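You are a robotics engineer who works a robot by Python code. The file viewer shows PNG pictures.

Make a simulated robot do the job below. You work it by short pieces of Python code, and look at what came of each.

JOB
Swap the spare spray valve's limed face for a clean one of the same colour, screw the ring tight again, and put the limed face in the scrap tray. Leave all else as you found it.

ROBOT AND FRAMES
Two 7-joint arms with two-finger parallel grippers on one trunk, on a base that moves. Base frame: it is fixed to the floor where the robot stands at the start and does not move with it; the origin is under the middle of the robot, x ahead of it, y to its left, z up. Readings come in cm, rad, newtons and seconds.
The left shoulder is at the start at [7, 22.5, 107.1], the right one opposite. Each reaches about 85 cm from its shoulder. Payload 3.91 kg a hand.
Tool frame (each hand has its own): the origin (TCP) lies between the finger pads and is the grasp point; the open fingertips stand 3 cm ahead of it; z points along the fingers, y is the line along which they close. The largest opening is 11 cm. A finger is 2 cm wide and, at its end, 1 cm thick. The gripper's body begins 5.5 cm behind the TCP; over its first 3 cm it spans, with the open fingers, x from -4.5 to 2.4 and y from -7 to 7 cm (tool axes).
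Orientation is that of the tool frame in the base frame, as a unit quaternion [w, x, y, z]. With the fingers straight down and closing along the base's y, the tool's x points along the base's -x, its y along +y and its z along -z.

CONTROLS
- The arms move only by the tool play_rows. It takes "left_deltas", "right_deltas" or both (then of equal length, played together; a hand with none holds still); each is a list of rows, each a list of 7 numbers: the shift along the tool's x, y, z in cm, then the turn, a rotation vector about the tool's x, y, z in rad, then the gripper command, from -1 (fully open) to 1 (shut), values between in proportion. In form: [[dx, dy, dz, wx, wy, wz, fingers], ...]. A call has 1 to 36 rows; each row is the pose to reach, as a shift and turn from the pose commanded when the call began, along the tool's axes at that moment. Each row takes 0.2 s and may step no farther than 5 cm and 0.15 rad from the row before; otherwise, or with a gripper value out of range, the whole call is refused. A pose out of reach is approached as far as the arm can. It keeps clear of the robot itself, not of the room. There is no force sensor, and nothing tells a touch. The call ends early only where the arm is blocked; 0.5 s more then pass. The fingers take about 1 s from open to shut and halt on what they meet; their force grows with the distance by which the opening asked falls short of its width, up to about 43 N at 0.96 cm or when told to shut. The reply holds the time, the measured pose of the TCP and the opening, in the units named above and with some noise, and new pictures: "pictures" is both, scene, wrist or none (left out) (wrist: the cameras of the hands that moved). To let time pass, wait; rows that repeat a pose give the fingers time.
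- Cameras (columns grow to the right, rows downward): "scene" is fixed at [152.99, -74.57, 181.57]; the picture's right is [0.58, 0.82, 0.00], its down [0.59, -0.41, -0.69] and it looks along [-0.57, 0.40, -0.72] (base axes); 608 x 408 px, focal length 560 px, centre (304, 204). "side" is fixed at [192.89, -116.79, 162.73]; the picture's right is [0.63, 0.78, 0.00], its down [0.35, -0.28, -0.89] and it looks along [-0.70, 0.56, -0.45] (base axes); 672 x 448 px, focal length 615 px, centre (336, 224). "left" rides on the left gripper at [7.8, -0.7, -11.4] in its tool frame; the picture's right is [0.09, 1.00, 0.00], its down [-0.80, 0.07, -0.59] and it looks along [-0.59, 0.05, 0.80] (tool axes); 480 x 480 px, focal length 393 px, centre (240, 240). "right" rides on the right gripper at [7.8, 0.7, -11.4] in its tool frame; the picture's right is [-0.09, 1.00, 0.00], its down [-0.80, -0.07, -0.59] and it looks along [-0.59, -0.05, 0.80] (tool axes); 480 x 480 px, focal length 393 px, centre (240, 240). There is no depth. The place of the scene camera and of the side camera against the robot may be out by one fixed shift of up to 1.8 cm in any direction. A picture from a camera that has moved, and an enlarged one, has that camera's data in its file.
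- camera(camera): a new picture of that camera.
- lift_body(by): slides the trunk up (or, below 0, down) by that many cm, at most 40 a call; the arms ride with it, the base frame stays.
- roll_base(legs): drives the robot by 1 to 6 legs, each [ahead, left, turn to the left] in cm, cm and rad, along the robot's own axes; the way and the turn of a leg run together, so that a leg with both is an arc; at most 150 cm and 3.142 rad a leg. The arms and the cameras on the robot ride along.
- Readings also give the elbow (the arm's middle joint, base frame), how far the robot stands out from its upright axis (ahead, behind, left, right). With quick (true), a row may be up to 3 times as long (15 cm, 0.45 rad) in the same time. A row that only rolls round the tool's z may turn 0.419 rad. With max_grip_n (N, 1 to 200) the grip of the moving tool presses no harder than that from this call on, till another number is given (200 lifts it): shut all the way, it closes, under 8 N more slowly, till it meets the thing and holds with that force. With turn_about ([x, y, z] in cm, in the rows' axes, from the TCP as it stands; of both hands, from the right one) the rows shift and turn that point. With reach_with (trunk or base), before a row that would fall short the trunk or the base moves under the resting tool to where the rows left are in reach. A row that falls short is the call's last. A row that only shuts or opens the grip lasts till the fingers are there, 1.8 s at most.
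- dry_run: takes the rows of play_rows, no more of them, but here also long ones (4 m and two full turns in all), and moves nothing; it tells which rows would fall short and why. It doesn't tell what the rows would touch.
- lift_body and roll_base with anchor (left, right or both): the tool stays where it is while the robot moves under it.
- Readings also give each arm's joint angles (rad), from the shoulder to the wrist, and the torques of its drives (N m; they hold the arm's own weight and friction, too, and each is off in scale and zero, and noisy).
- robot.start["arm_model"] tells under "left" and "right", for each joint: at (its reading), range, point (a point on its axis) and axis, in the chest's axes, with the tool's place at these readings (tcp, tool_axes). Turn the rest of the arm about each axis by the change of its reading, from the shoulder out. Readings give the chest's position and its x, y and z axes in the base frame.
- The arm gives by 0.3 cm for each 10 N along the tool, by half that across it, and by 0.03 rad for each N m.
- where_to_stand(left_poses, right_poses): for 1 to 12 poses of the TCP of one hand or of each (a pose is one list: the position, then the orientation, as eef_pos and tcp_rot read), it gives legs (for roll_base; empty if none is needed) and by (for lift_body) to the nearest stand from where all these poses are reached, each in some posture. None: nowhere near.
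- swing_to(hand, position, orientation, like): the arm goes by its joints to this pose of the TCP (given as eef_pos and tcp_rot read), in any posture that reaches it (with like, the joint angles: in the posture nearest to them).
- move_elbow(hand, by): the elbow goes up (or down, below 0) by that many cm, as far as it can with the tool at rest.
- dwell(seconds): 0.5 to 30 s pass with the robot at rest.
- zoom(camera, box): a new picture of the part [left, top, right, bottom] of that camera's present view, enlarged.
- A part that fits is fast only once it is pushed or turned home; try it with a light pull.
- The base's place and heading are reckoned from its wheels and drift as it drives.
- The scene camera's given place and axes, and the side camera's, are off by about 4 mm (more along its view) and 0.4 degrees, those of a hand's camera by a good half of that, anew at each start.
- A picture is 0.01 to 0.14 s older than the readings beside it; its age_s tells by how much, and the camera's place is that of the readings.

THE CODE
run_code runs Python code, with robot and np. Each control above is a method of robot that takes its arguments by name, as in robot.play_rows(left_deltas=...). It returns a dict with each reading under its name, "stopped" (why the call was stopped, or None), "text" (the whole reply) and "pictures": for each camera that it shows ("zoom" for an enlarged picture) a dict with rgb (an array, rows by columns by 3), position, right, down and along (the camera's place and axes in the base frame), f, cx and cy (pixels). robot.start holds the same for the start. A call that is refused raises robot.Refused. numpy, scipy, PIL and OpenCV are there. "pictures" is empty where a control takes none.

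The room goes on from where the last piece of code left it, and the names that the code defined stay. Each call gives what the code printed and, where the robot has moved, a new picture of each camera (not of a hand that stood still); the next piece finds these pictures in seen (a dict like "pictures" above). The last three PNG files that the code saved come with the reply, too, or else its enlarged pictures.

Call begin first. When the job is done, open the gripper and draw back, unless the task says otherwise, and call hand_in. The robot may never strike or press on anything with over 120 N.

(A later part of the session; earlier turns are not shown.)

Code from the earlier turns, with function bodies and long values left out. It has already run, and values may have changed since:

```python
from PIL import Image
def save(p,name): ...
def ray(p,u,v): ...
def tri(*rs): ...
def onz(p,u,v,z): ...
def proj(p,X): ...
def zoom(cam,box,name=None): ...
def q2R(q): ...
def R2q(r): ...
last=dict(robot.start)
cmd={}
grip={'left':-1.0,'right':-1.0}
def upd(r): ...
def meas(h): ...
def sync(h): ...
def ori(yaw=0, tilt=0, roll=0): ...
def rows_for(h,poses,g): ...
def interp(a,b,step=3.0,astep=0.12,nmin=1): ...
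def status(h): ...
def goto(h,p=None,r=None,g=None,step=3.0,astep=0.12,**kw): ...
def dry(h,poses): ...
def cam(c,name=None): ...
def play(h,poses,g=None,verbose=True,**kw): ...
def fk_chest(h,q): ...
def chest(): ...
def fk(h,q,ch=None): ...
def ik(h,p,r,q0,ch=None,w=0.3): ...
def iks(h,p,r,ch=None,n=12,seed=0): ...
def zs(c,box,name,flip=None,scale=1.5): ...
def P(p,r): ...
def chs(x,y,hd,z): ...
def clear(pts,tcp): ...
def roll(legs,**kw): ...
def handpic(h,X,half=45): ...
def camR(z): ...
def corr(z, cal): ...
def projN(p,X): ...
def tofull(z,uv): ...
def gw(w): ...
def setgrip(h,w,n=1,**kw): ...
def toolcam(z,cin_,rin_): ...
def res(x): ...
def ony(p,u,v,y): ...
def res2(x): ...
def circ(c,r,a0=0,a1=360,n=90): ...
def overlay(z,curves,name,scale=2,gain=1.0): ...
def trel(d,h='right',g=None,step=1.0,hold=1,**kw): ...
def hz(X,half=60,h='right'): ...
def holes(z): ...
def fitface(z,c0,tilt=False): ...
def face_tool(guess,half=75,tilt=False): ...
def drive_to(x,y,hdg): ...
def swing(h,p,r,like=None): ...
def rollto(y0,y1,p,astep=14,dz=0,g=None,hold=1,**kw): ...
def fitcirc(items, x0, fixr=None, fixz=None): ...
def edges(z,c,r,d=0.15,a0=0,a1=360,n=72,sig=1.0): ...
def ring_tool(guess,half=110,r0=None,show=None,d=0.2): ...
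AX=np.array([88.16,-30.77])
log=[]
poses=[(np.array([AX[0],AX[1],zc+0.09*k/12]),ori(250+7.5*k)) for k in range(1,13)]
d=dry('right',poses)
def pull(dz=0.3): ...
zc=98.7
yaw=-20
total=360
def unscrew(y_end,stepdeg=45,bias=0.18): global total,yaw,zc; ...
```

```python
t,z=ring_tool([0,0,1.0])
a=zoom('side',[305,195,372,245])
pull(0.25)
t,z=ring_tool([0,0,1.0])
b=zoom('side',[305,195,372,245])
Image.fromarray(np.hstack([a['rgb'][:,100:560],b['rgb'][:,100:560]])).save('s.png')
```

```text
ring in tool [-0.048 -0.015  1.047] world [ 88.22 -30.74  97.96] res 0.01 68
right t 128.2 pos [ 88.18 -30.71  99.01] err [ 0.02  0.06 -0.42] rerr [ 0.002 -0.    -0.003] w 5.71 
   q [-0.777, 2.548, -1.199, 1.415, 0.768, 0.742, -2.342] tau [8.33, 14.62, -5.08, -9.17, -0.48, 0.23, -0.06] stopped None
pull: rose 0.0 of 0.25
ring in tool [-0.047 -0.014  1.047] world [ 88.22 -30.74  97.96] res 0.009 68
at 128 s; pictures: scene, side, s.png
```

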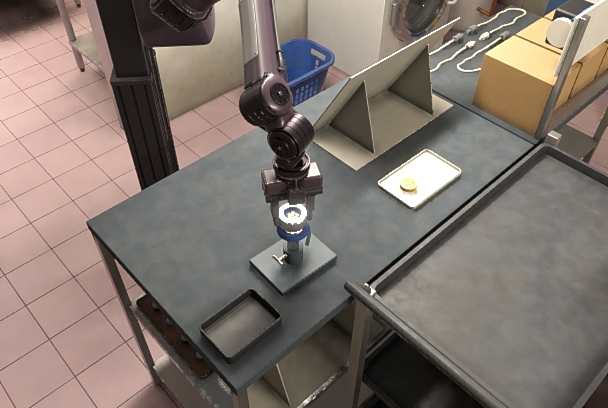

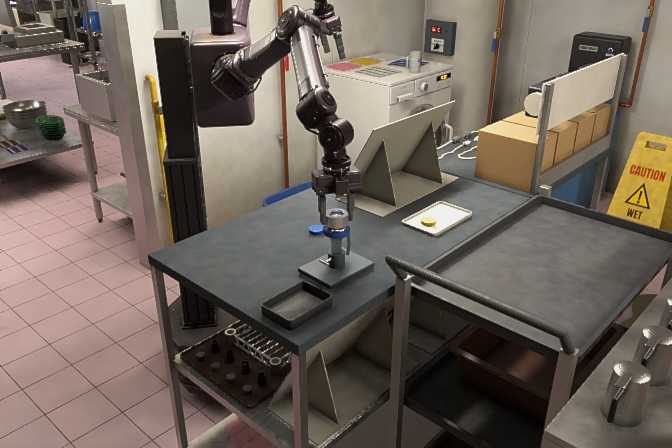

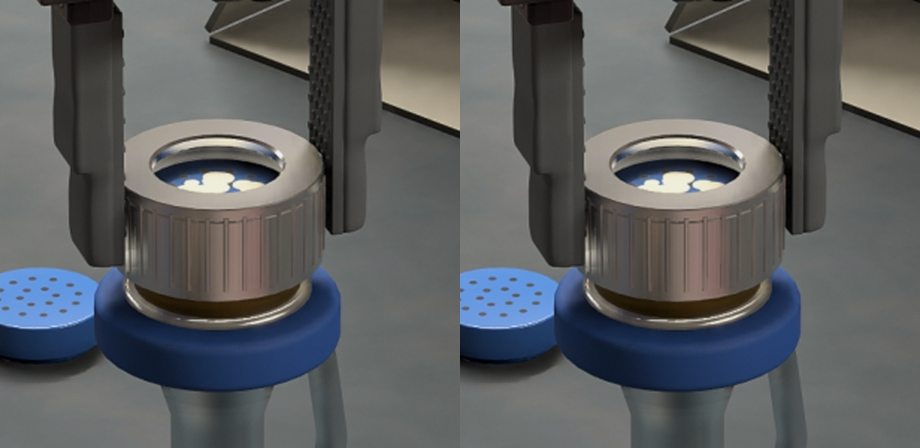

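```python
PITCH=0.21
zc=98.95; goto('right',[AX[0],AX[1],zc],verbose=False)
setgrip('right',8.0,n=2,verbose=False)
zc=98.8; goto('right',[AX[0],AX[1],zc],verbose=False)
r=rollto(340,-20,[AX[0],AX[1],zc],astep=20,hold=2); yaw=-20
play('right',[cmd['right']]*2,g=1.0)
t,z=ring_tool([0,0,0.85])
def unscrew(y_end,stepdeg=32,bias=0.35):
    global yaw,zc,total
    goto('right',[AX[0],AX[1],zc+bias],verbose=False)
    while yaw<y_end:
        y1=min(yaw+stepdeg,y_end);dz=PITCH*(y1-yaw)/360
        r=rollto(yaw,y1,[AX[0],AX[1],zc+bias],astep=8,dz=dz,hold=1); total+=y1-yaw; yaw=y1; zc+=dz
        e=last['right_eef_pos'][2]-zc; print('total',total,'z above thread',round(e,2))
        if r.get('bad') or e>0.23: return e
unscrew(340)
t,z=ring_tool([0,0,0.85])
zs('side',[305,195,372,245],'s.png',scale=1);
```

```text
right t 135.4 pos [ 88.25 -30.79  98.88] err [ 0.09 -0.02  0.08] rerr [ 0.002  0.002 -0.003] w 8.0 
   q [0.173, 1.927, -0.579, 1.257, -1.3, 0.456, 2.618] tau [3.61, 17.62, 4.52, -3.27, 0.03, 0.15, -0.06] stopped None
right t 136.8 pos [ 88.14 -30.69  98.86] err [-0.02  0.08  0.06] rerr [0.001 0.006 0.001] w 5.75 
   q [0.175, 1.927, -0.581, 1.258, -1.302, 0.456, 2.616] tau [3.92, 17.34, 4.08, -3.53, -0.12, -0.16, 0.04] stopped None
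ring in tool [-0.107 -0.011  0.905] world [ 88.23 -30.74  97.95] res 0.009 69
right t 138.5 pos [ 88.14 -30.69  98.88] err [-0.02  0.08 -0.29] rerr [-0.003  0.006 -0.007] w 5.75 
   q [0.066, 2.019, -0.616, 1.311, -1.159, 0.569, 2.152] tau [5.37, 21.85, 4.77, -6.33, -0.26, -0.26, -0.08] stopped None
total 752 z above thread 0.06
right t 139.6 pos [ 88.14 -30.7   98.9 ] err [-0.02  0.07 -0.29] rerr [-0.004  0.005  0.001] w 5.75 
   q [-0.019, 2.103, -0.667, 1.358, -1.0, 0.656, 1.686] tau [5.4, 21.68, 4.35, -7.54, -0.35, -0.14, -0.1] stopped None
total 784 z above thread 0.06
right t 140.7 pos [ 88.13 -30.72  98.95] err [-0.03  0.05 -0.26] rerr [-0.003  0.    -0.001] w 5.75 
   q [-0.084, 2.169, -0.716, 1.395, -0.852, 0.716, 1.223] tau [5.65, 21.53, 3.47, -8.14, -0.23, -0.13, -0.1] stopped None
total 816 z above thread 0.09
right t 142.0 pos [ 88.13 -30.72  98.97] err [-0.03  0.05 -0.25] rerr [-0.002  0.001  0.001] w 5.75 
   q [-0.164, 2.243, -0.773, 1.429, -0.658, 0.771, 0.789] tau [5.96, 20.83, 2.63, -8.82, -0.34, -0.07, -0.01] stopped None
total 848 z above thread 0.1
right t 143.3 pos [ 88.14 -30.72  98.98] err [-0.02  0.05 -0.26] rerr [-0.003 -0.001  0.002] w 5.75 
   q [-0.234, 2.307, -0.829, 1.456, -0.476, 0.808, 0.347] tau [5.75, 20.62, 1.88, -9.43, -0.2, -0.08, -0.07] stopped None
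total 880 z above thread 0.09
right t 144.5 pos [ 88.14 -30.71  99.  ] err [-0.02  0.06 -0.26] rerr [-0.    -0.004 -0.003] w 5.75 
   q [-0.307, 2.363, -0.885, 1.475, -0.284, 0.834, -0.086] tau [6.07, 20.05, 0.88, -9.89, -0.2, -0.11, -0.1] stopped None
total 912 z above thread 0.09
right t 145.7 pos [ 88.23 -30.82  99.03] err [ 0.07 -0.05 -0.25] rerr [ 0.    -0.002  0.   ] w 5.75 
   q [-0.398, 2.424, -0.955, 1.487, -0.047, 0.845, -0.494] tau [6.41, 18.32, -0.57, -8.83, -0.5, 0.23, -0.08] stopped None
total 944 z above thread 0.1
right t 146.9 pos [ 88.22 -30.81  99.05] err [ 0.06 -0.04 -0.25] rerr [ 0.001 -0.002  0.004] w 5.75 
   q [-0.48, 2.468, -1.014, 1.487, 0.155, 0.841, -0.925] tau [6.96, 17.85, -1.77, -8.97, -0.37, 0.34, -0.12] stopped None
total 976 z above thread 0.1
right t 148.0 pos [ 88.22 -30.81  99.07] err [ 0.06 -0.04 -0.25] rerr [ 0.003 -0.    -0.002] w 5.75 
   q [-0.571, 2.498, -1.068, 1.47, 0.353, 0.829, -1.353] tau [6.66, 16.41, -2.46, -9.41, -0.34, 0.29, -0.12] stopped None
total 1008 z above thread 0.1
right t 149.2 pos [ 88.21 -30.81  99.08] err [ 0.05 -0.04 -0.26] rerr [0.003 0.001 0.003] w 5.75 
   q [-0.684, 2.527, -1.14, 1.44, 0.592, 0.792, -1.759] tau [6.89, 13.84, -3.4, -8.76, -0.31, 0.12, -0.09] stopped None
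total 1040 z above thread 0.09
right t 150.3 pos [ 88.1  -30.6   99.09] err [-0.06  0.17 -0.27] rerr [ 0.002 -0.    -0.004] w 5.75 
   q [-0.78, 2.546, -1.197, 1.41, 0.773, 0.745, -2.196] tau [7.43, 13.72, -4.42, -8.77, -0.4, 0.09, -0.13] stopped None
total 1072 z above thread 0.08
right t 151.1 pos [ 88.12 -30.82  99.56] err [-0.04 -0.05  0.2 ] rerr [-0.    -0.     0.003] w 5.75 
   q [-0.799, 2.55, -1.216, 1.396, 0.82, 0.738, -2.311] tau [6.1, 8.97, -2.78, -4.94, -0.08, 0.26, 0.01] stopped None
total 1080 z above thread 0.55
ring in tool [-0.096 -0.019  0.885] world [ 88.2  -30.87  98.67] res 0.012 70
at 151 s; pictures: scene, right, side, s.png
```

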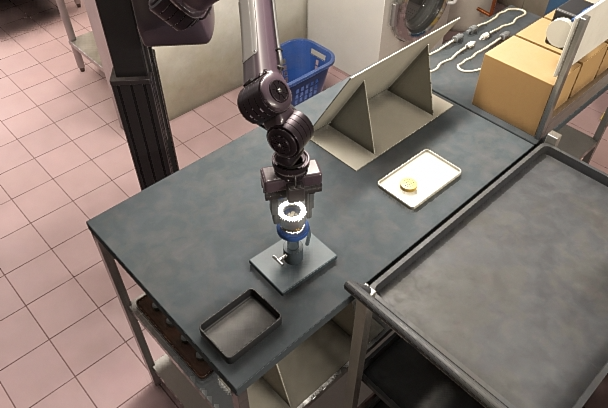

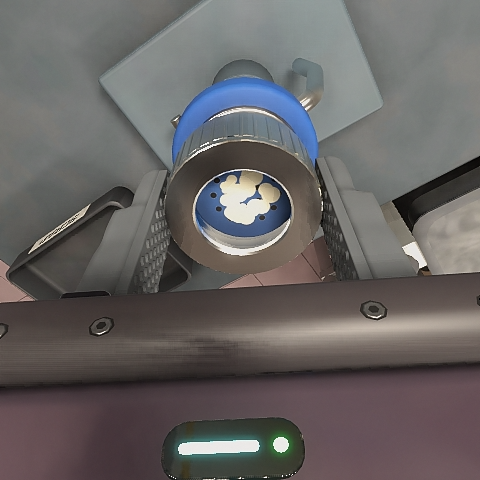

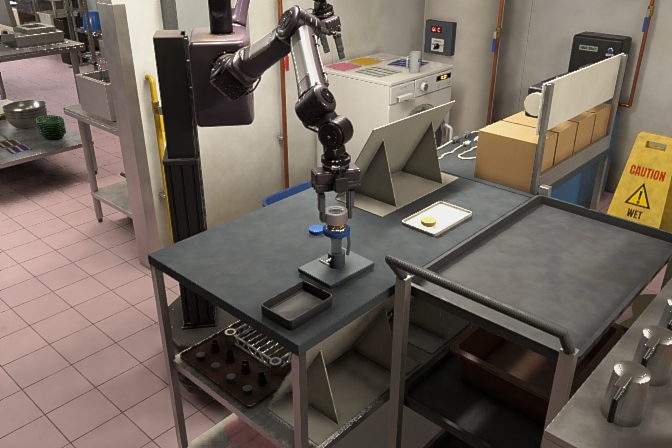

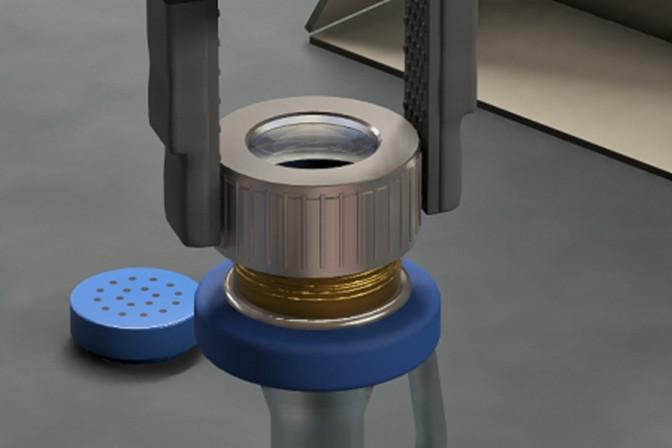

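```python
tg=(np.array([AX[0],AX[1],103.5]),ori(340))
path=interp(cmd['right'],tg,step=0.4)+[tg]
d=dry('right',path)
if 'fall short' not in d['text']:
    r=play('right',path)
t,z=ring_tool([0,0,0.89])
zs('side',[305,190,372,240],'s.png');
```

```text
every row is in reach
right t 153.8 pos [ 88.25 -30.74 103.4 ] err [ 0.09  0.03 -0.1 ] rerr [0.001 0.004 0.001] w 5.75 
   q [-0.553, 2.566, -1.155, 1.445, 0.499, 0.906, -2.517] tau [5.56, 12.43, -1.3, -7.39, 0.03, 0.12, 0.03] stopped None
ring in tool [-0.108 -0.021  0.911] world [ 88.34 -30.8  102.49] res 0.011 69
at 154 s; pictures: scene, right, side, s.png
```

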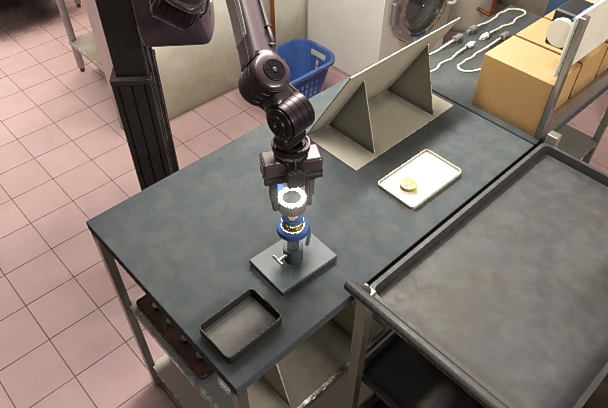

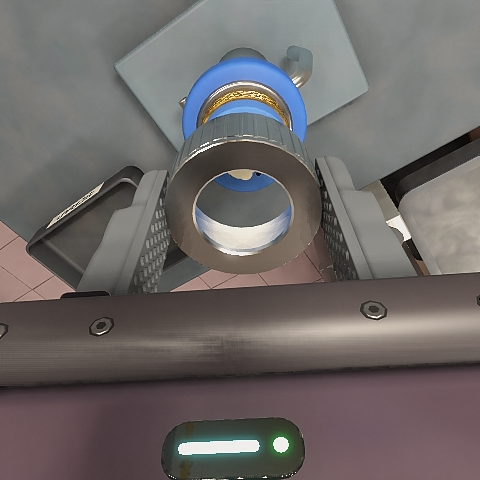

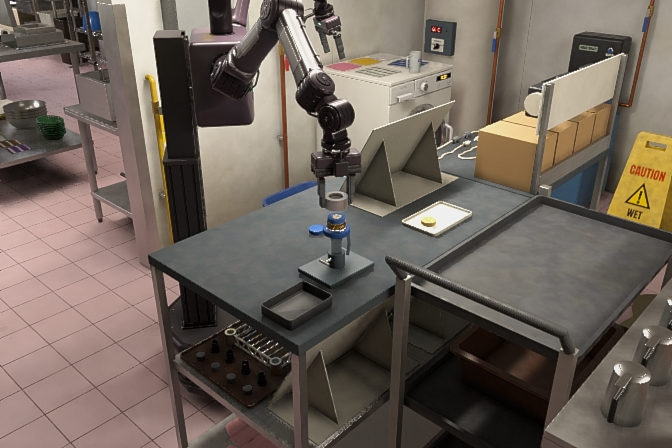

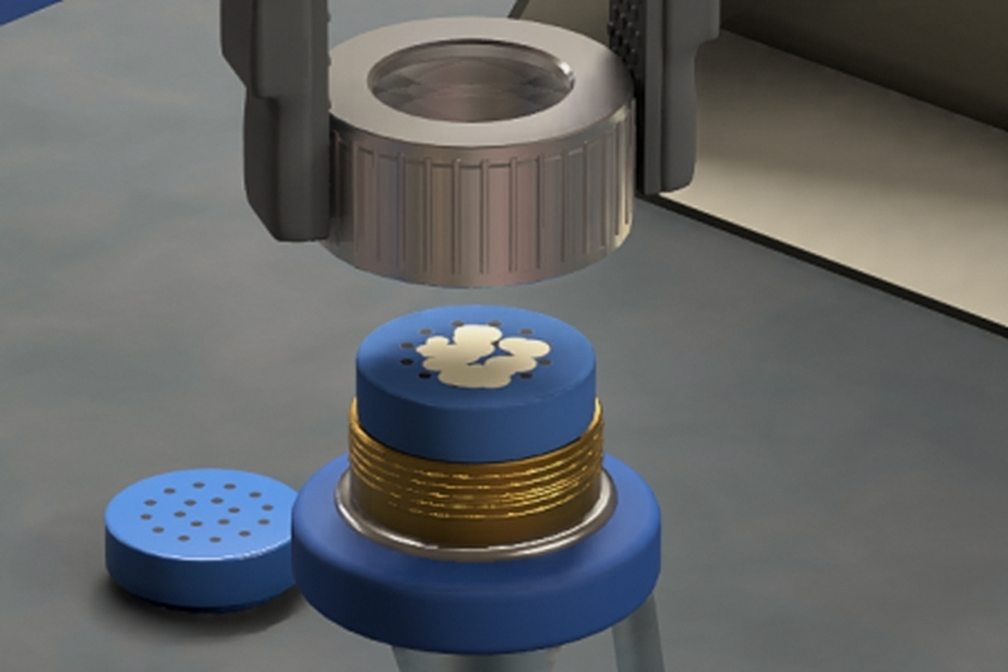

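```python
r=rollto(340,70,[AX[0],AX[1],103.5],astep=15)
way=[(np.array([73,-42,104.]),ori(70)),(np.array([73,-42,87.]),ori(70))]
path=[];a=cmd['right']
for b in way: path+=interp(a,b,step=2.5);a=b
d=dry('right',path)
if 'fall short' not in d['text']:
    r=play('right',path+[a]*2)
    t,z=ring_tool([0,0,0.89])
def touchdown(zmin,step=0.2,thr=0.25):
    while cmd['right'][0][2]-step>=zmin:
        p,r=cmd['right'];play('right',[(p-[0,0,step],r)]*3,verbose=False)
        e=last['right_eef_pos'][2]-cmd['right'][0][2]
        print('cmd z',round(cmd['right'][0][2],2),'meas',last['right_eef_pos'],'tau',last['right_joint torques'])
        if e>thr: return True
    return False
goto('right',[73,-42,86.2],step=0.4)
touchdown(84.8)
t,z=ring_tool([0,0,0.89])
```

```text
right t 158.5 pos [ 88.2  -30.8  103.57] err [ 0.04 -0.03  0.07] rerr [ 0.     0.    -0.001] w 5.75 
   q [0.047, 2.107, -0.585, 1.297, -1.208, 0.654, 1.105] tau [3.84, 16.9, 4.31, -5.41, -0.15, 0.16, 0.0] stopped None
every row is in reach
right t 162.7 pos [ 73.26 -41.86  87.29] err [0.26 0.14 0.29] rerr [0.    0.    0.001] w 5.75 
   q [0.817, 2.218, -1.614, 1.861, -0.808, 0.232, 1.155] tau [-1.31, 9.88, 4.32, -2.74, -0.13, 0.03, 0.04] stopped None
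ring in tool [-0.1   -0.017  0.907] world [ 73.31 -41.77  86.38] res 0.013 67
right t 163.6 pos [ 73.01 -41.99  86.13] err [ 0.01  0.01 -0.07] rerr [0.    0.    0.001] w 5.75 
   q [0.819, 2.199, -1.639, 1.85, -0.787, 0.222, 1.157] tau [-0.7, 9.98, 4.06, -2.67, -0.06, 0.01, 0.04] stopped None
cmd z 86.0 meas [73.15, -41.93, 86.01] tau [-0.78, 10.82, 4.22, -2.11, -0.1, 0.1, -0.02]
cmd z 85.8 meas [73.05, -41.84, 85.78] tau [-0.71, 10.55, 4.15, -2.22, -0.08, 0.08, -0.02]
cmd z 85.6 meas [73.14, -42.05, 85.65] tau [-0.93, 10.71, 4.18, -2.18, -0.13, 0.07, -0.02]
cmd z 85.4 meas [73.04, -42.0, 85.52] tau [-0.84, 10.44, 4.17, -2.19, -0.07, 0.07, -0.01]
cmd z 85.2 meas [73.06, -41.93, 85.46] tau [-1.1, 9.42, 3.57, -2.68, 0.03, -0.05, -0.02]
ring in tool [-0.096 -0.015  0.912] world [ 73.11 -41.85  84.55] res 0.015 72
at 167 s; pictures: scene, right, side, 253_zoom.png, 260_zoom.png
```

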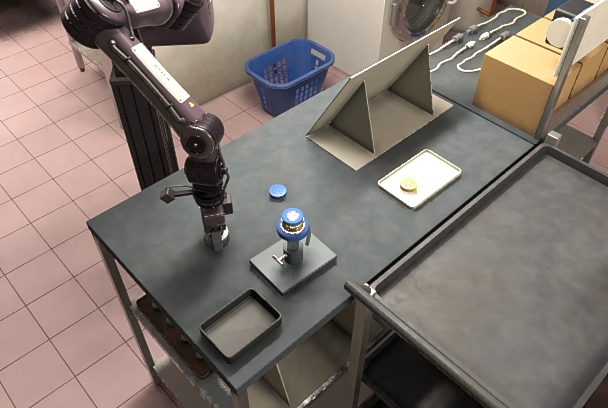

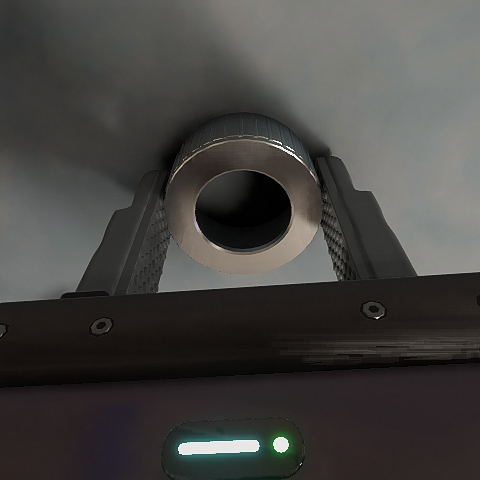

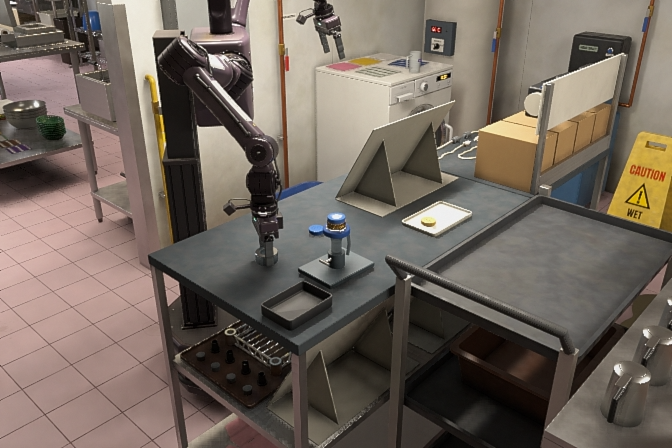

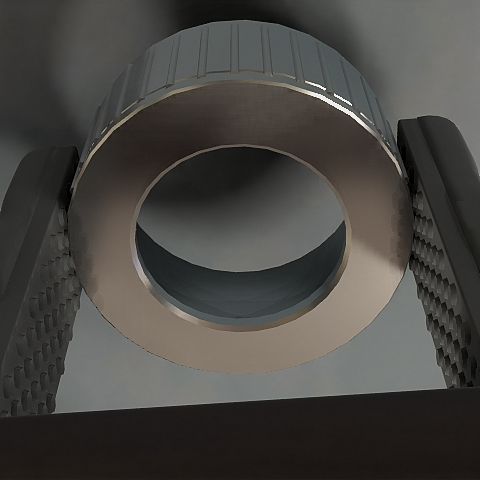

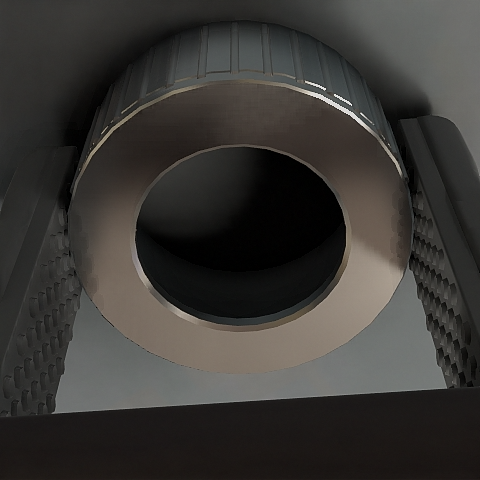

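```python
goto('right',[73,-42,85.42],verbose=False)
setgrip('right',8.0,n=2)
way=[(np.array([73,-42,104.]),ori(70)),(np.array([AX[0],AX[1],104.]),ori(70)),(np.array([AX[0],AX[1],102.]),ori(70))]
path=[];a=cmd['right']
for b in way: path+=interp(a,b,step=2.5);a=b
d=dry('right',path)
if 'fall short' not in d['text']:
    r=play('right',path+[a]*2)
    setgrip('right',6.5)
    p,r=meas('right');z=hz([AX[0],AX[1],97.1],half=80);save(z,'o.png')
    print(holes(z))
```

```text
right t 168.6 pos [ 73.09 -42.07  85.41] err [ 0.09 -0.07 -0.01] rerr [0.    0.    0.001] w 8.01 
   q [0.82, 2.18, -1.662, 1.84, -0.764, 0.211, 1.159] tau [-0.93, 9.74, 3.97, -2.27, -0.09, 0.08, -0.01] stopped None
every row is in reach
right t 173.5 pos [ 88.13 -30.89 102.28] err [-0.03 -0.12  0.28] rerr [0.    0.    0.001] w 8.01 
   q [0.044, 2.087, -0.6, 1.304, -1.176, 0.637, 1.121] tau [4.23, 17.11, 3.92, -4.66, -0.13, 0.11, -0.05] stopped None
right t 174.3 pos [ 88.16 -30.88 102.27] err [ 0.   -0.11  0.27] rerr [0.    0.003 0.001] w 6.53 
   q [0.037, 2.086, -0.595, 1.3, -1.176, 0.641, 1.119] tau [4.19, 16.62, 3.99, -4.67, -0.03, 0.07, 0.01] stopped None
[[242.59166667 164.3875    ]
 [287.82365145 174.64522822]
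 [198.62727273 177.11363636]
 [319.9741784  204.09624413]
 [330.74038462 244.17307692]
 [318.37064677 283.34577114]
 [173.15405405 287.41891892]
 [288.02571429 311.38571429]
 [205.03723404 313.56914894]]
at 174 s; pictures: scene, right, side, o.png
```

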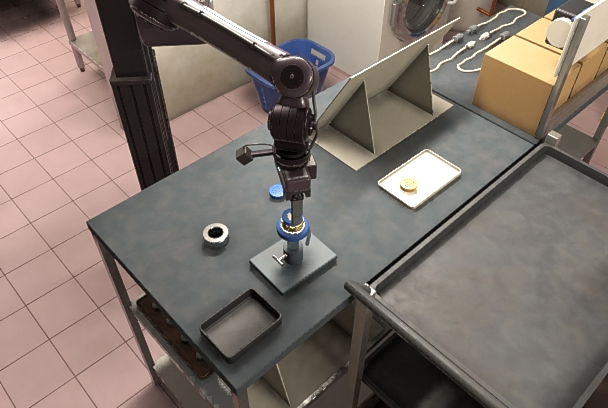

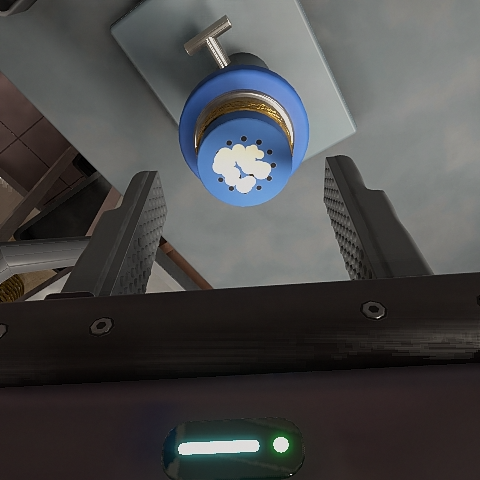

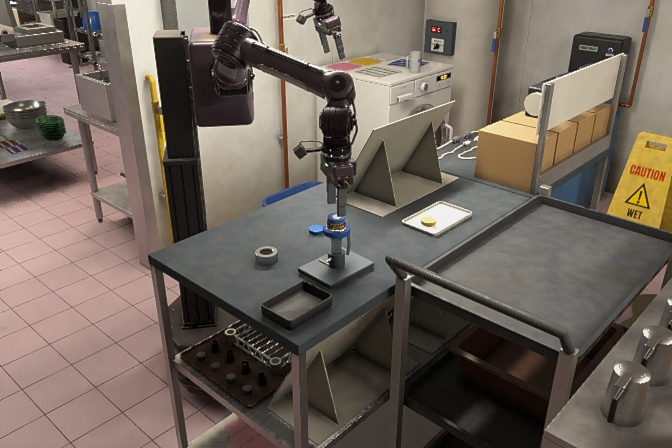

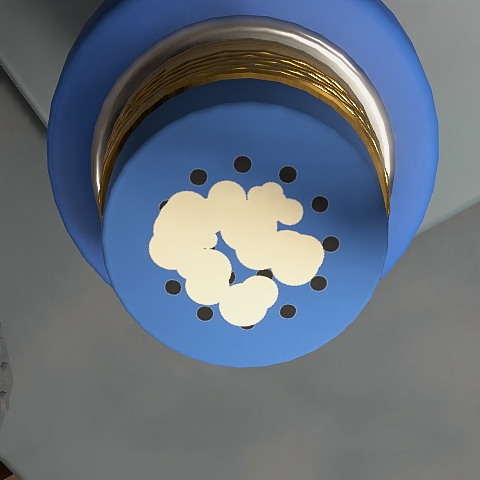

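```python
ft,z=face_tool([0,0,5.1],half=80)
trel([ft[0],ft[1],ft[2]-3.3],step=0.6,hold=2)
ft,z=face_tool([0,0,3.3],half=80)
trel([ft[0]*.7,ft[1]*.7,ft[2]-2.2],step=0.4,hold=2)
ft,z=face_tool([0,0,2.2],half=80)
print(cmd['right'][0])
ref_old=hz(meas('right')[0]+[0,0,-3.6],half=110);ref_old_ft=ft.copy();save(ref_old,'o.png')
ref_side_old=zs('side',[305,190,372,240],'s.png',scale=1);
```

```text
holes 9 rms 0.18 face in tool [-0.145  0.075  5.106] world [ 88.12 -30.72  97.16] tilt [-0.  0.]
right t 175.6 pos [ 88.19 -30.5  100.43] err [0.05 0.11 0.24] rerr [0.    0.003 0.001] w 6.53 
   q [0.038, 2.053, -0.6, 1.311, -1.155, 0.604, 1.14] tau [4.36, 16.97, 4.09, -4.52, -0.09, 0.07, -0.04] stopped None
holes 9 rms 0.2 face in tool [ 0.114 -0.116  3.235] world [ 88.25 -30.65  97.2 ] tilt [-0.  0.]
right t 176.7 pos [ 88.16 -30.59  99.12] err [-0.03  0.12 -0.04] rerr [-0.002  0.003  0.004] w 6.53 
   q [0.042, 2.032, -0.613, 1.309, -1.14, 0.586, 1.141] tau [4.36, 17.53, 4.23, -4.29, -0.07, 0.08, 0.02] stopped None
holes 9 rms 0.22 face in tool [-7.800e-02 -1.000e-03  2.126e+00] world [ 88.18 -30.52  96.99] tilt [-0.  0.]
[ 88.18853747 -30.71055588  99.15920633]
at 177 s; pictures: scene, right, side, o.png, s.png
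```

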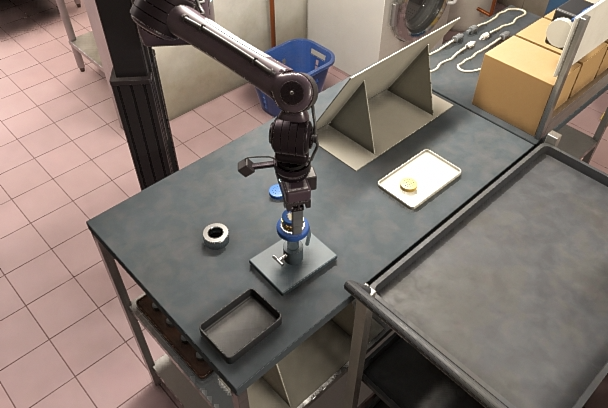

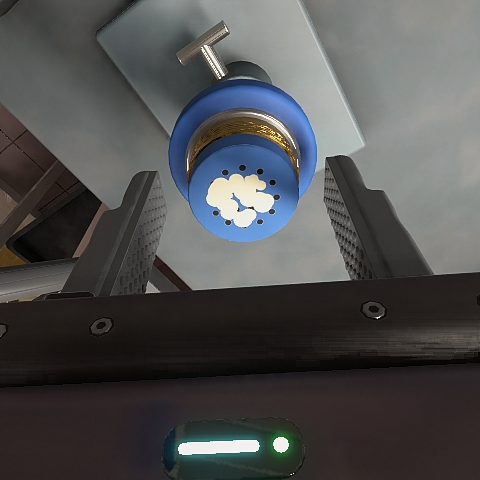

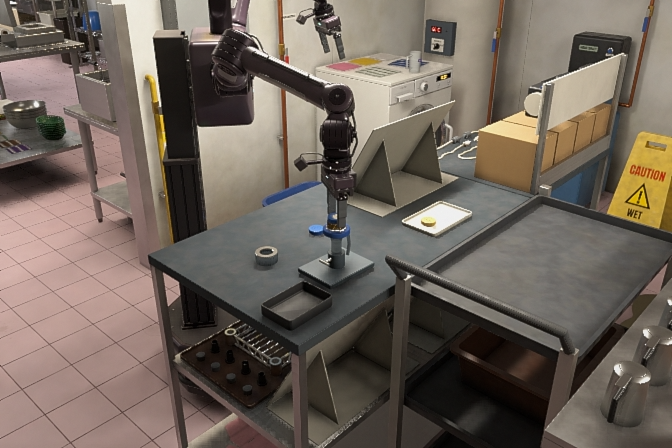

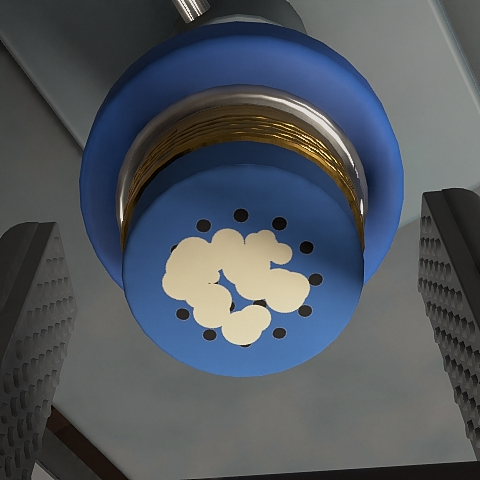

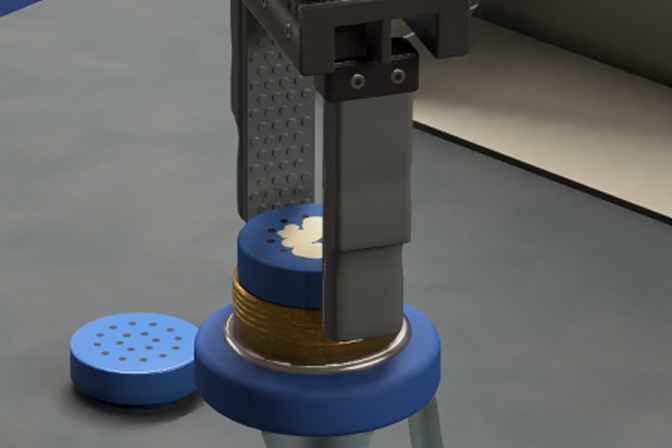

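```python
play('right',[cmd['right']]*2,g=1.0,max_grip_n=20)
ft,z=face_tool([0,0,2.15],half=80)
trel([0,0,-0.4],step=0.2,hold=2)
ft,z=face_tool([0,0,2.15],half=80)
if last['right_eef_pos'][2]-cmd['right'][0][2]>-0.25:
    trel([0,0,-2.4],step=0.4,hold=2)
    ft,z=face_tool([0,0,2.15],half=80)
zs('side',[305,190,372,240],'s.png');zs('scene',[265,185,325,245],'s2.png');
```

```text
right t 178.7 pos [ 88.21 -30.55  99.13] err [ 0.02  0.16 -0.03] rerr [-0.002  0.006  0.004] w 4.17 
   q [0.031, 2.03, -0.602, 1.302, -1.143, 0.588, 1.14] tau [4.11, 16.43, 4.22, -4.71, 0.08, 0.09, -0.06] stopped None
holes 9 rms 0.28 face in tool [-0.083 -0.013  2.144] world [ 88.24 -30.48  96.99] tilt [-0.  0.]
right t 180.0 pos [ 88.18 -30.72  99.57] err [-0.01 -0.01  0.01] rerr [-0.002  0.006  0.004] w 4.17 
   q [0.037, 2.037, -0.606, 1.304, -1.148, 0.595, 1.136] tau [4.35, 16.88, 4.03, -4.62, 0.0, 0.07, -0.04] stopped None
holes 9 rms 0.28 face in tool [-0.083 -0.013  2.144] world [ 88.21 -30.65  97.43] tilt [-0.  0.]
right t 181.9 pos [ 88.19 -30.89 102.15] err [ 0.   -0.18  0.19] rerr [-0.002  0.006  0.004] w 4.17 
   q [0.042, 2.082, -0.595, 1.299, -1.187, 0.637, 1.114] tau [3.73, 17.05, 4.22, -5.1, -0.04, 0.05, -0.02] stopped None
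holes 9 rms 0.29 face in tool [-0.082 -0.013  2.143] world [ 88.22 -30.82 100.01] tilt [-0.  0.]
at 182 s; pictures: scene, right, side, s.png, s2.png
```

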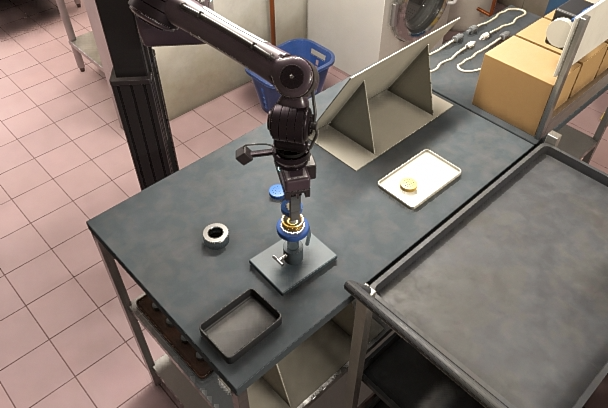

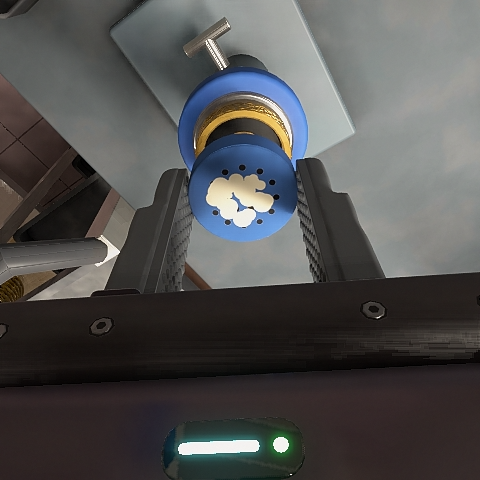

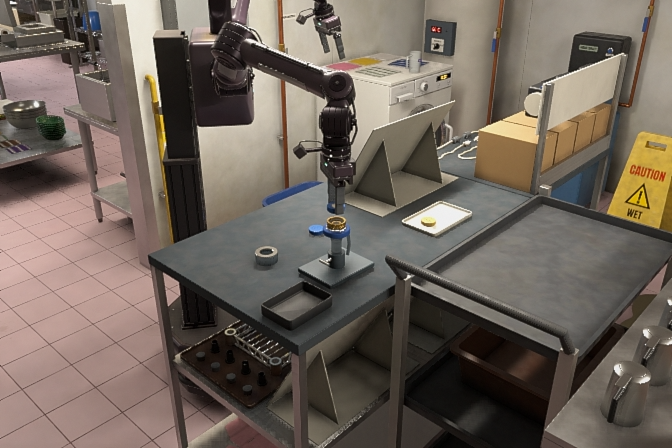

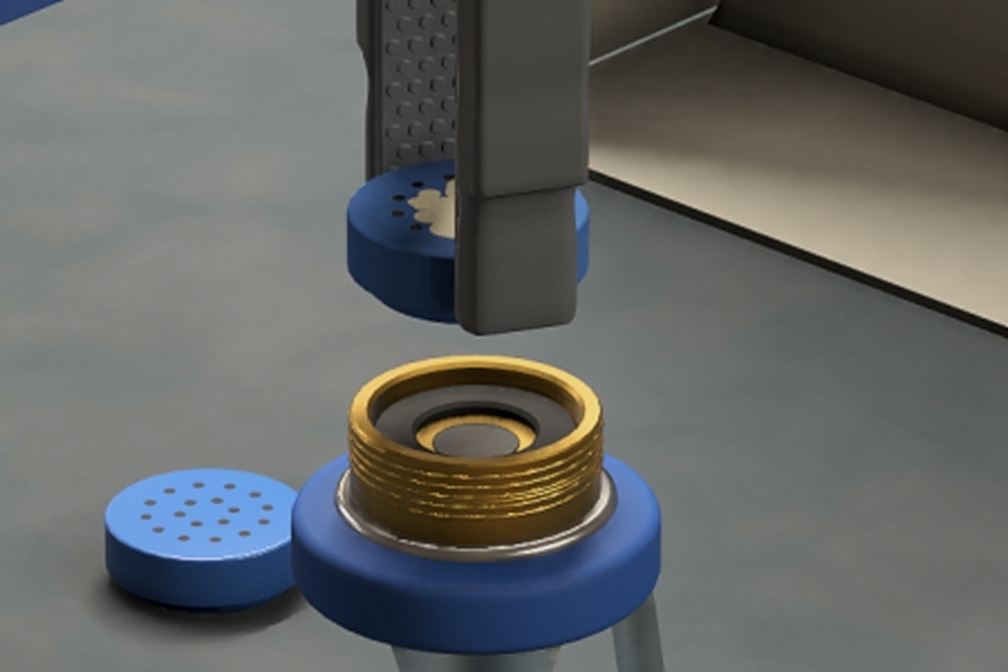

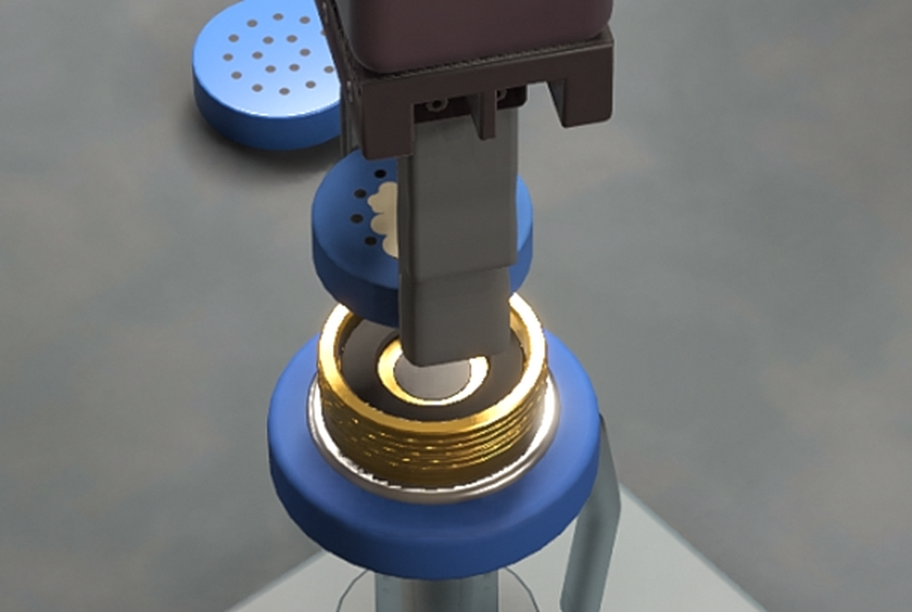

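```python
def travel(way,step=2.5,hold=2,g=None,astep=0.12):
    path=[];a=cmd['right']
    for b in way:
        b=(np.array(b[0],float),b[1]); path+=interp(a,b,step=step,astep=astep);a=b
    d=robot.dry_run(right_deltas=rows_for('right',path[:36],grip['right']))
    if 'fall short' in d['text']: print(d['text']); raise RuntimeError('short')
    return play('right',path+[a]*hold,g)
travel([([AX[0],AX[1],104],ori(70)),([73,-31.5,104],ori(70)),([73,-31.5,87],ori(70))])
goto('right',[73,-31.5,86.0],step=0.4)
touchdown(84.9)
ft,z=face_tool([0,0,2.15],half=80)
```

```text
right t 186.2 pos [ 72.93 -31.38  86.95] err [-0.07  0.12 -0.05] rerr [-0.002  0.006  0.004] w 4.17 
   q [0.602, 2.061, -1.302, 1.943, -0.85, 0.166, 1.435] tau [1.1, 11.41, 4.35, -2.07, -0.13, 0.02, 0.06] stopped None
right t 187.1 pos [ 72.97 -31.45  86.14] err [-0.03  0.05  0.14] rerr [-0.002  0.003  0.004] w 4.17 
   q [0.597, 2.046, -1.318, 1.93, -0.831, 0.155, 1.431] tau [1.37, 11.51, 4.07, -1.86, -0.03, 0.12, -0.04] stopped None
cmd z 85.8 meas [72.92, -31.37, 85.81] tau [1.27, 11.67, 4.07, -1.7, -0.04, 0.09, -0.01]
cmd z 85.6 meas [72.82, -31.49, 85.8] tau [1.49, 12.18, 4.24, -1.43, -0.08, 0.06, 0.0]
cmd z 85.4 meas [72.98, -31.43, 85.43] tau [1.61, 12.16, 3.94, -1.39, -0.06, 0.07, -0.01]
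cmd z 85.2 meas [72.98, -31.43, 85.42] tau [0.81, 9.83, 3.56, -1.59, -0.08, 0.16, -0.04]
cmd z 85.0 meas [72.99, -31.43, 85.42] tau [1.02, 9.86, 3.44, -2.0, 0.45, -0.19, 0.0]
holes 9 rms 0.25 face in tool [-0.07  -0.011  2.123] world [ 73.02 -31.36  83.3 ] tilt [-0.  0.]
at 191 s; pictures: scene, right, side, 294_zoom.png
```

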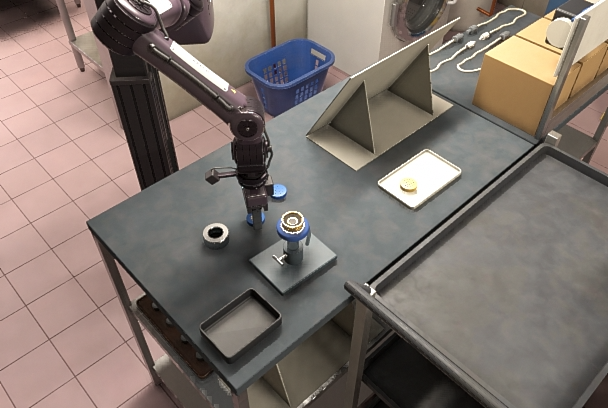

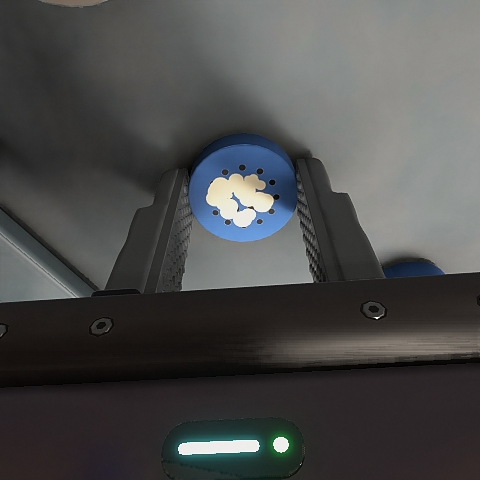

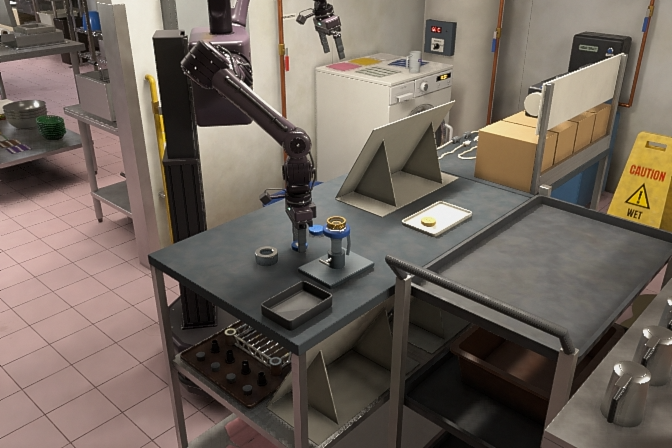

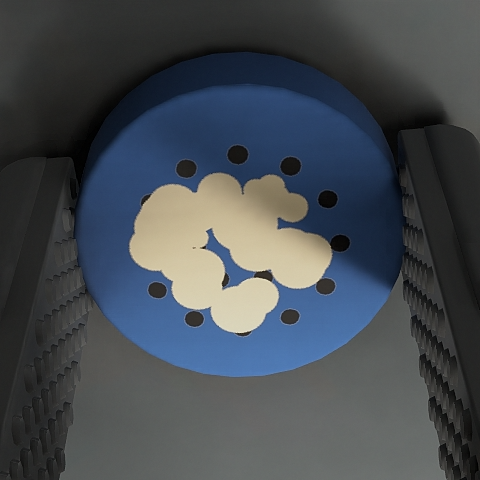

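```python
goto('right',[73,-31.5,85.38],verbose=False)
setgrip('right',6.5,n=2)
travel([([73,-31.5,103],ori(70)),([AX[0],AX[1]+.05,103],ori(70)),([AX[0],AX[1]+.05,101],ori(70))])
seat0=hz([AX[0],AX[1],95.6],half=85)
overlay(seat0,[circ([88.18,-30.65,95.85],2.3),circ([88.18,-30.65,95.85],1.95)],'o.png')
```

```text
right t 192.3 pos [ 72.99 -31.43  85.44] err [-0.01  0.07  0.06] rerr [ 0.005  0.003 -0.001] w 6.46 
   q [0.593, 2.033, -1.333, 1.922, -0.81, 0.148, 1.429] tau [1.41, 11.92, 4.05, -1.75, -0.08, 0.09, -0.03] stopped None
right t 197.1 pos [ 88.28 -30.78 100.9 ] err [ 0.12 -0.06 -0.1 ] rerr [-0.002  0.003  0.001] w 6.46 
   q [0.063, 2.044, -0.59, 1.293, -1.201, 0.592, 1.108] tau [4.34, 17.4, 4.07, -4.32, -0.05, 0.07, -0.01] stopped None
at 197 s; pictures: scene, right, side, o.png
```

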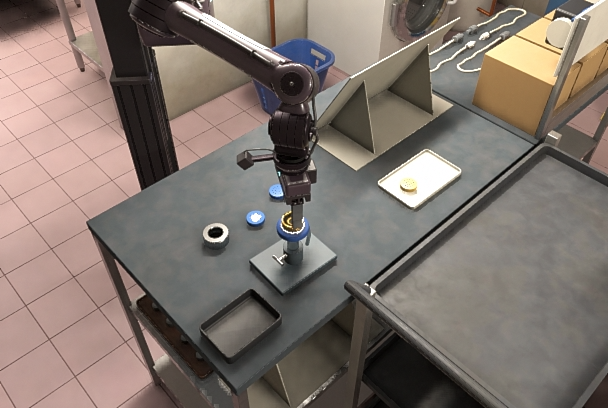

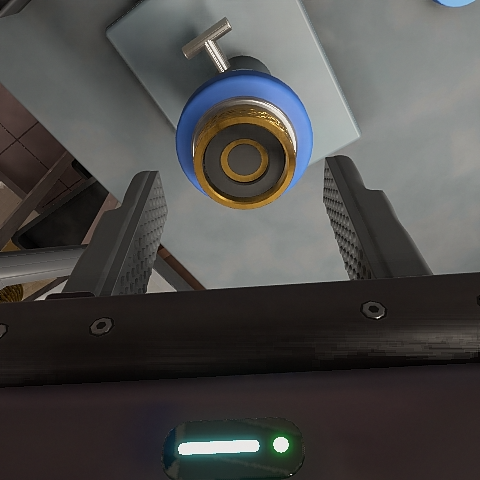

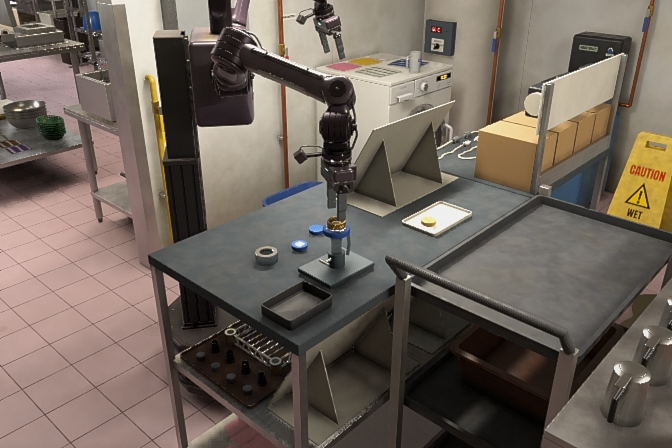

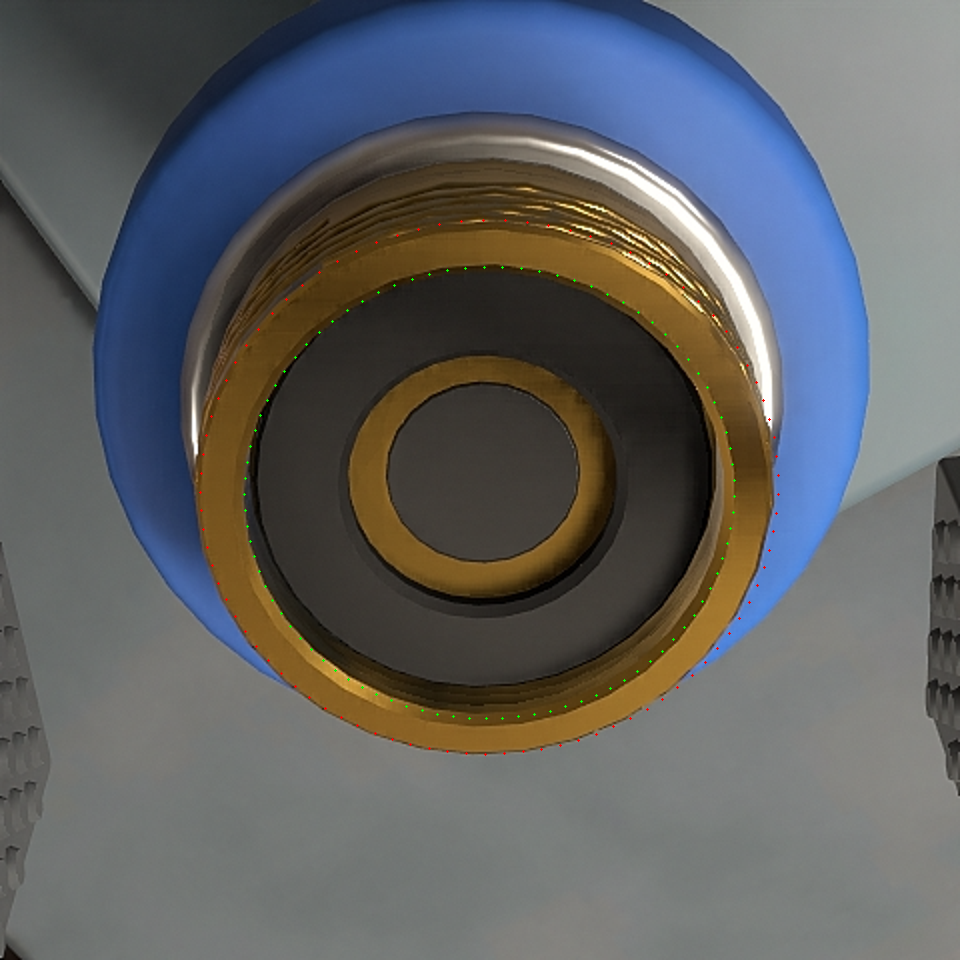

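```python
travel([([AX[0],AX[1],103],ori(70)),([76,-25,103],ori(70)),([69,-21.6,98],ori(70)),([69,-21.6,90.5],ori(70))])
ft,z=face_tool([0,0,7.2],half=85)
trel([ft[0],ft[1],ft[2]-3.6],step=0.8,hold=2)
ft,z=face_tool([0,0,3.6],half=80)
trel([ft[0]*.7,ft[1]*.7,ft[2]-2.2],step=0.4,hold=2)
ft,z=face_tool([0,0,2.2],half=80); save(z,'o.png')
```

```text
right t 201.2 pos [ 68.99 -21.55  90.43] err [-0.01  0.05 -0.07] rerr [-0.002  0.003  0.001] w 6.46 
   q [0.384, 2.002, -0.852, 2.101, -1.005, 0.14, 1.742] tau [2.78, 11.0, 4.59, -1.75, -0.12, 0.07, -0.02] stopped None
holes 18 rms 0.16 face in tool [0.917 0.483 7.175] world [ 68.2  -22.26  83.26] tilt [0. 0.]
right t 202.7 pos [ 68.27 -22.12  87.04] err [0.04 0.18 0.12] rerr [-0.002  0.003  0.001] w 6.46 
   q [0.349, 1.955, -0.925, 2.089, -0.927, 0.063, 1.73] tau [3.22, 12.22, 4.37, -0.71, -0.12, 0.1, 0.05] stopped None
holes 18 rms 0.18 face in tool [0.058 0.074 3.676] world [ 68.17 -22.16  83.36] tilt [-0.  0.]
right t 204.0 pos [ 68.08 -22.16  85.4 ] err [-0.09  0.16 -0.05] rerr [-0.002  0.003  0.001] w 6.46 
   q [0.332, 1.922, -0.942, 2.07, -0.904, 0.031, 1.721] tau [3.37, 12.25, 4.3, -0.5, -0.08, 0.11, 0.01] stopped None
holes 18 rms 0.21 face in tool [-0.034 -0.037  2.209] world [ 68.12 -22.15  83.19] tilt [-0.  0.]
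at 204 s; pictures: scene, right, side, o.png
```

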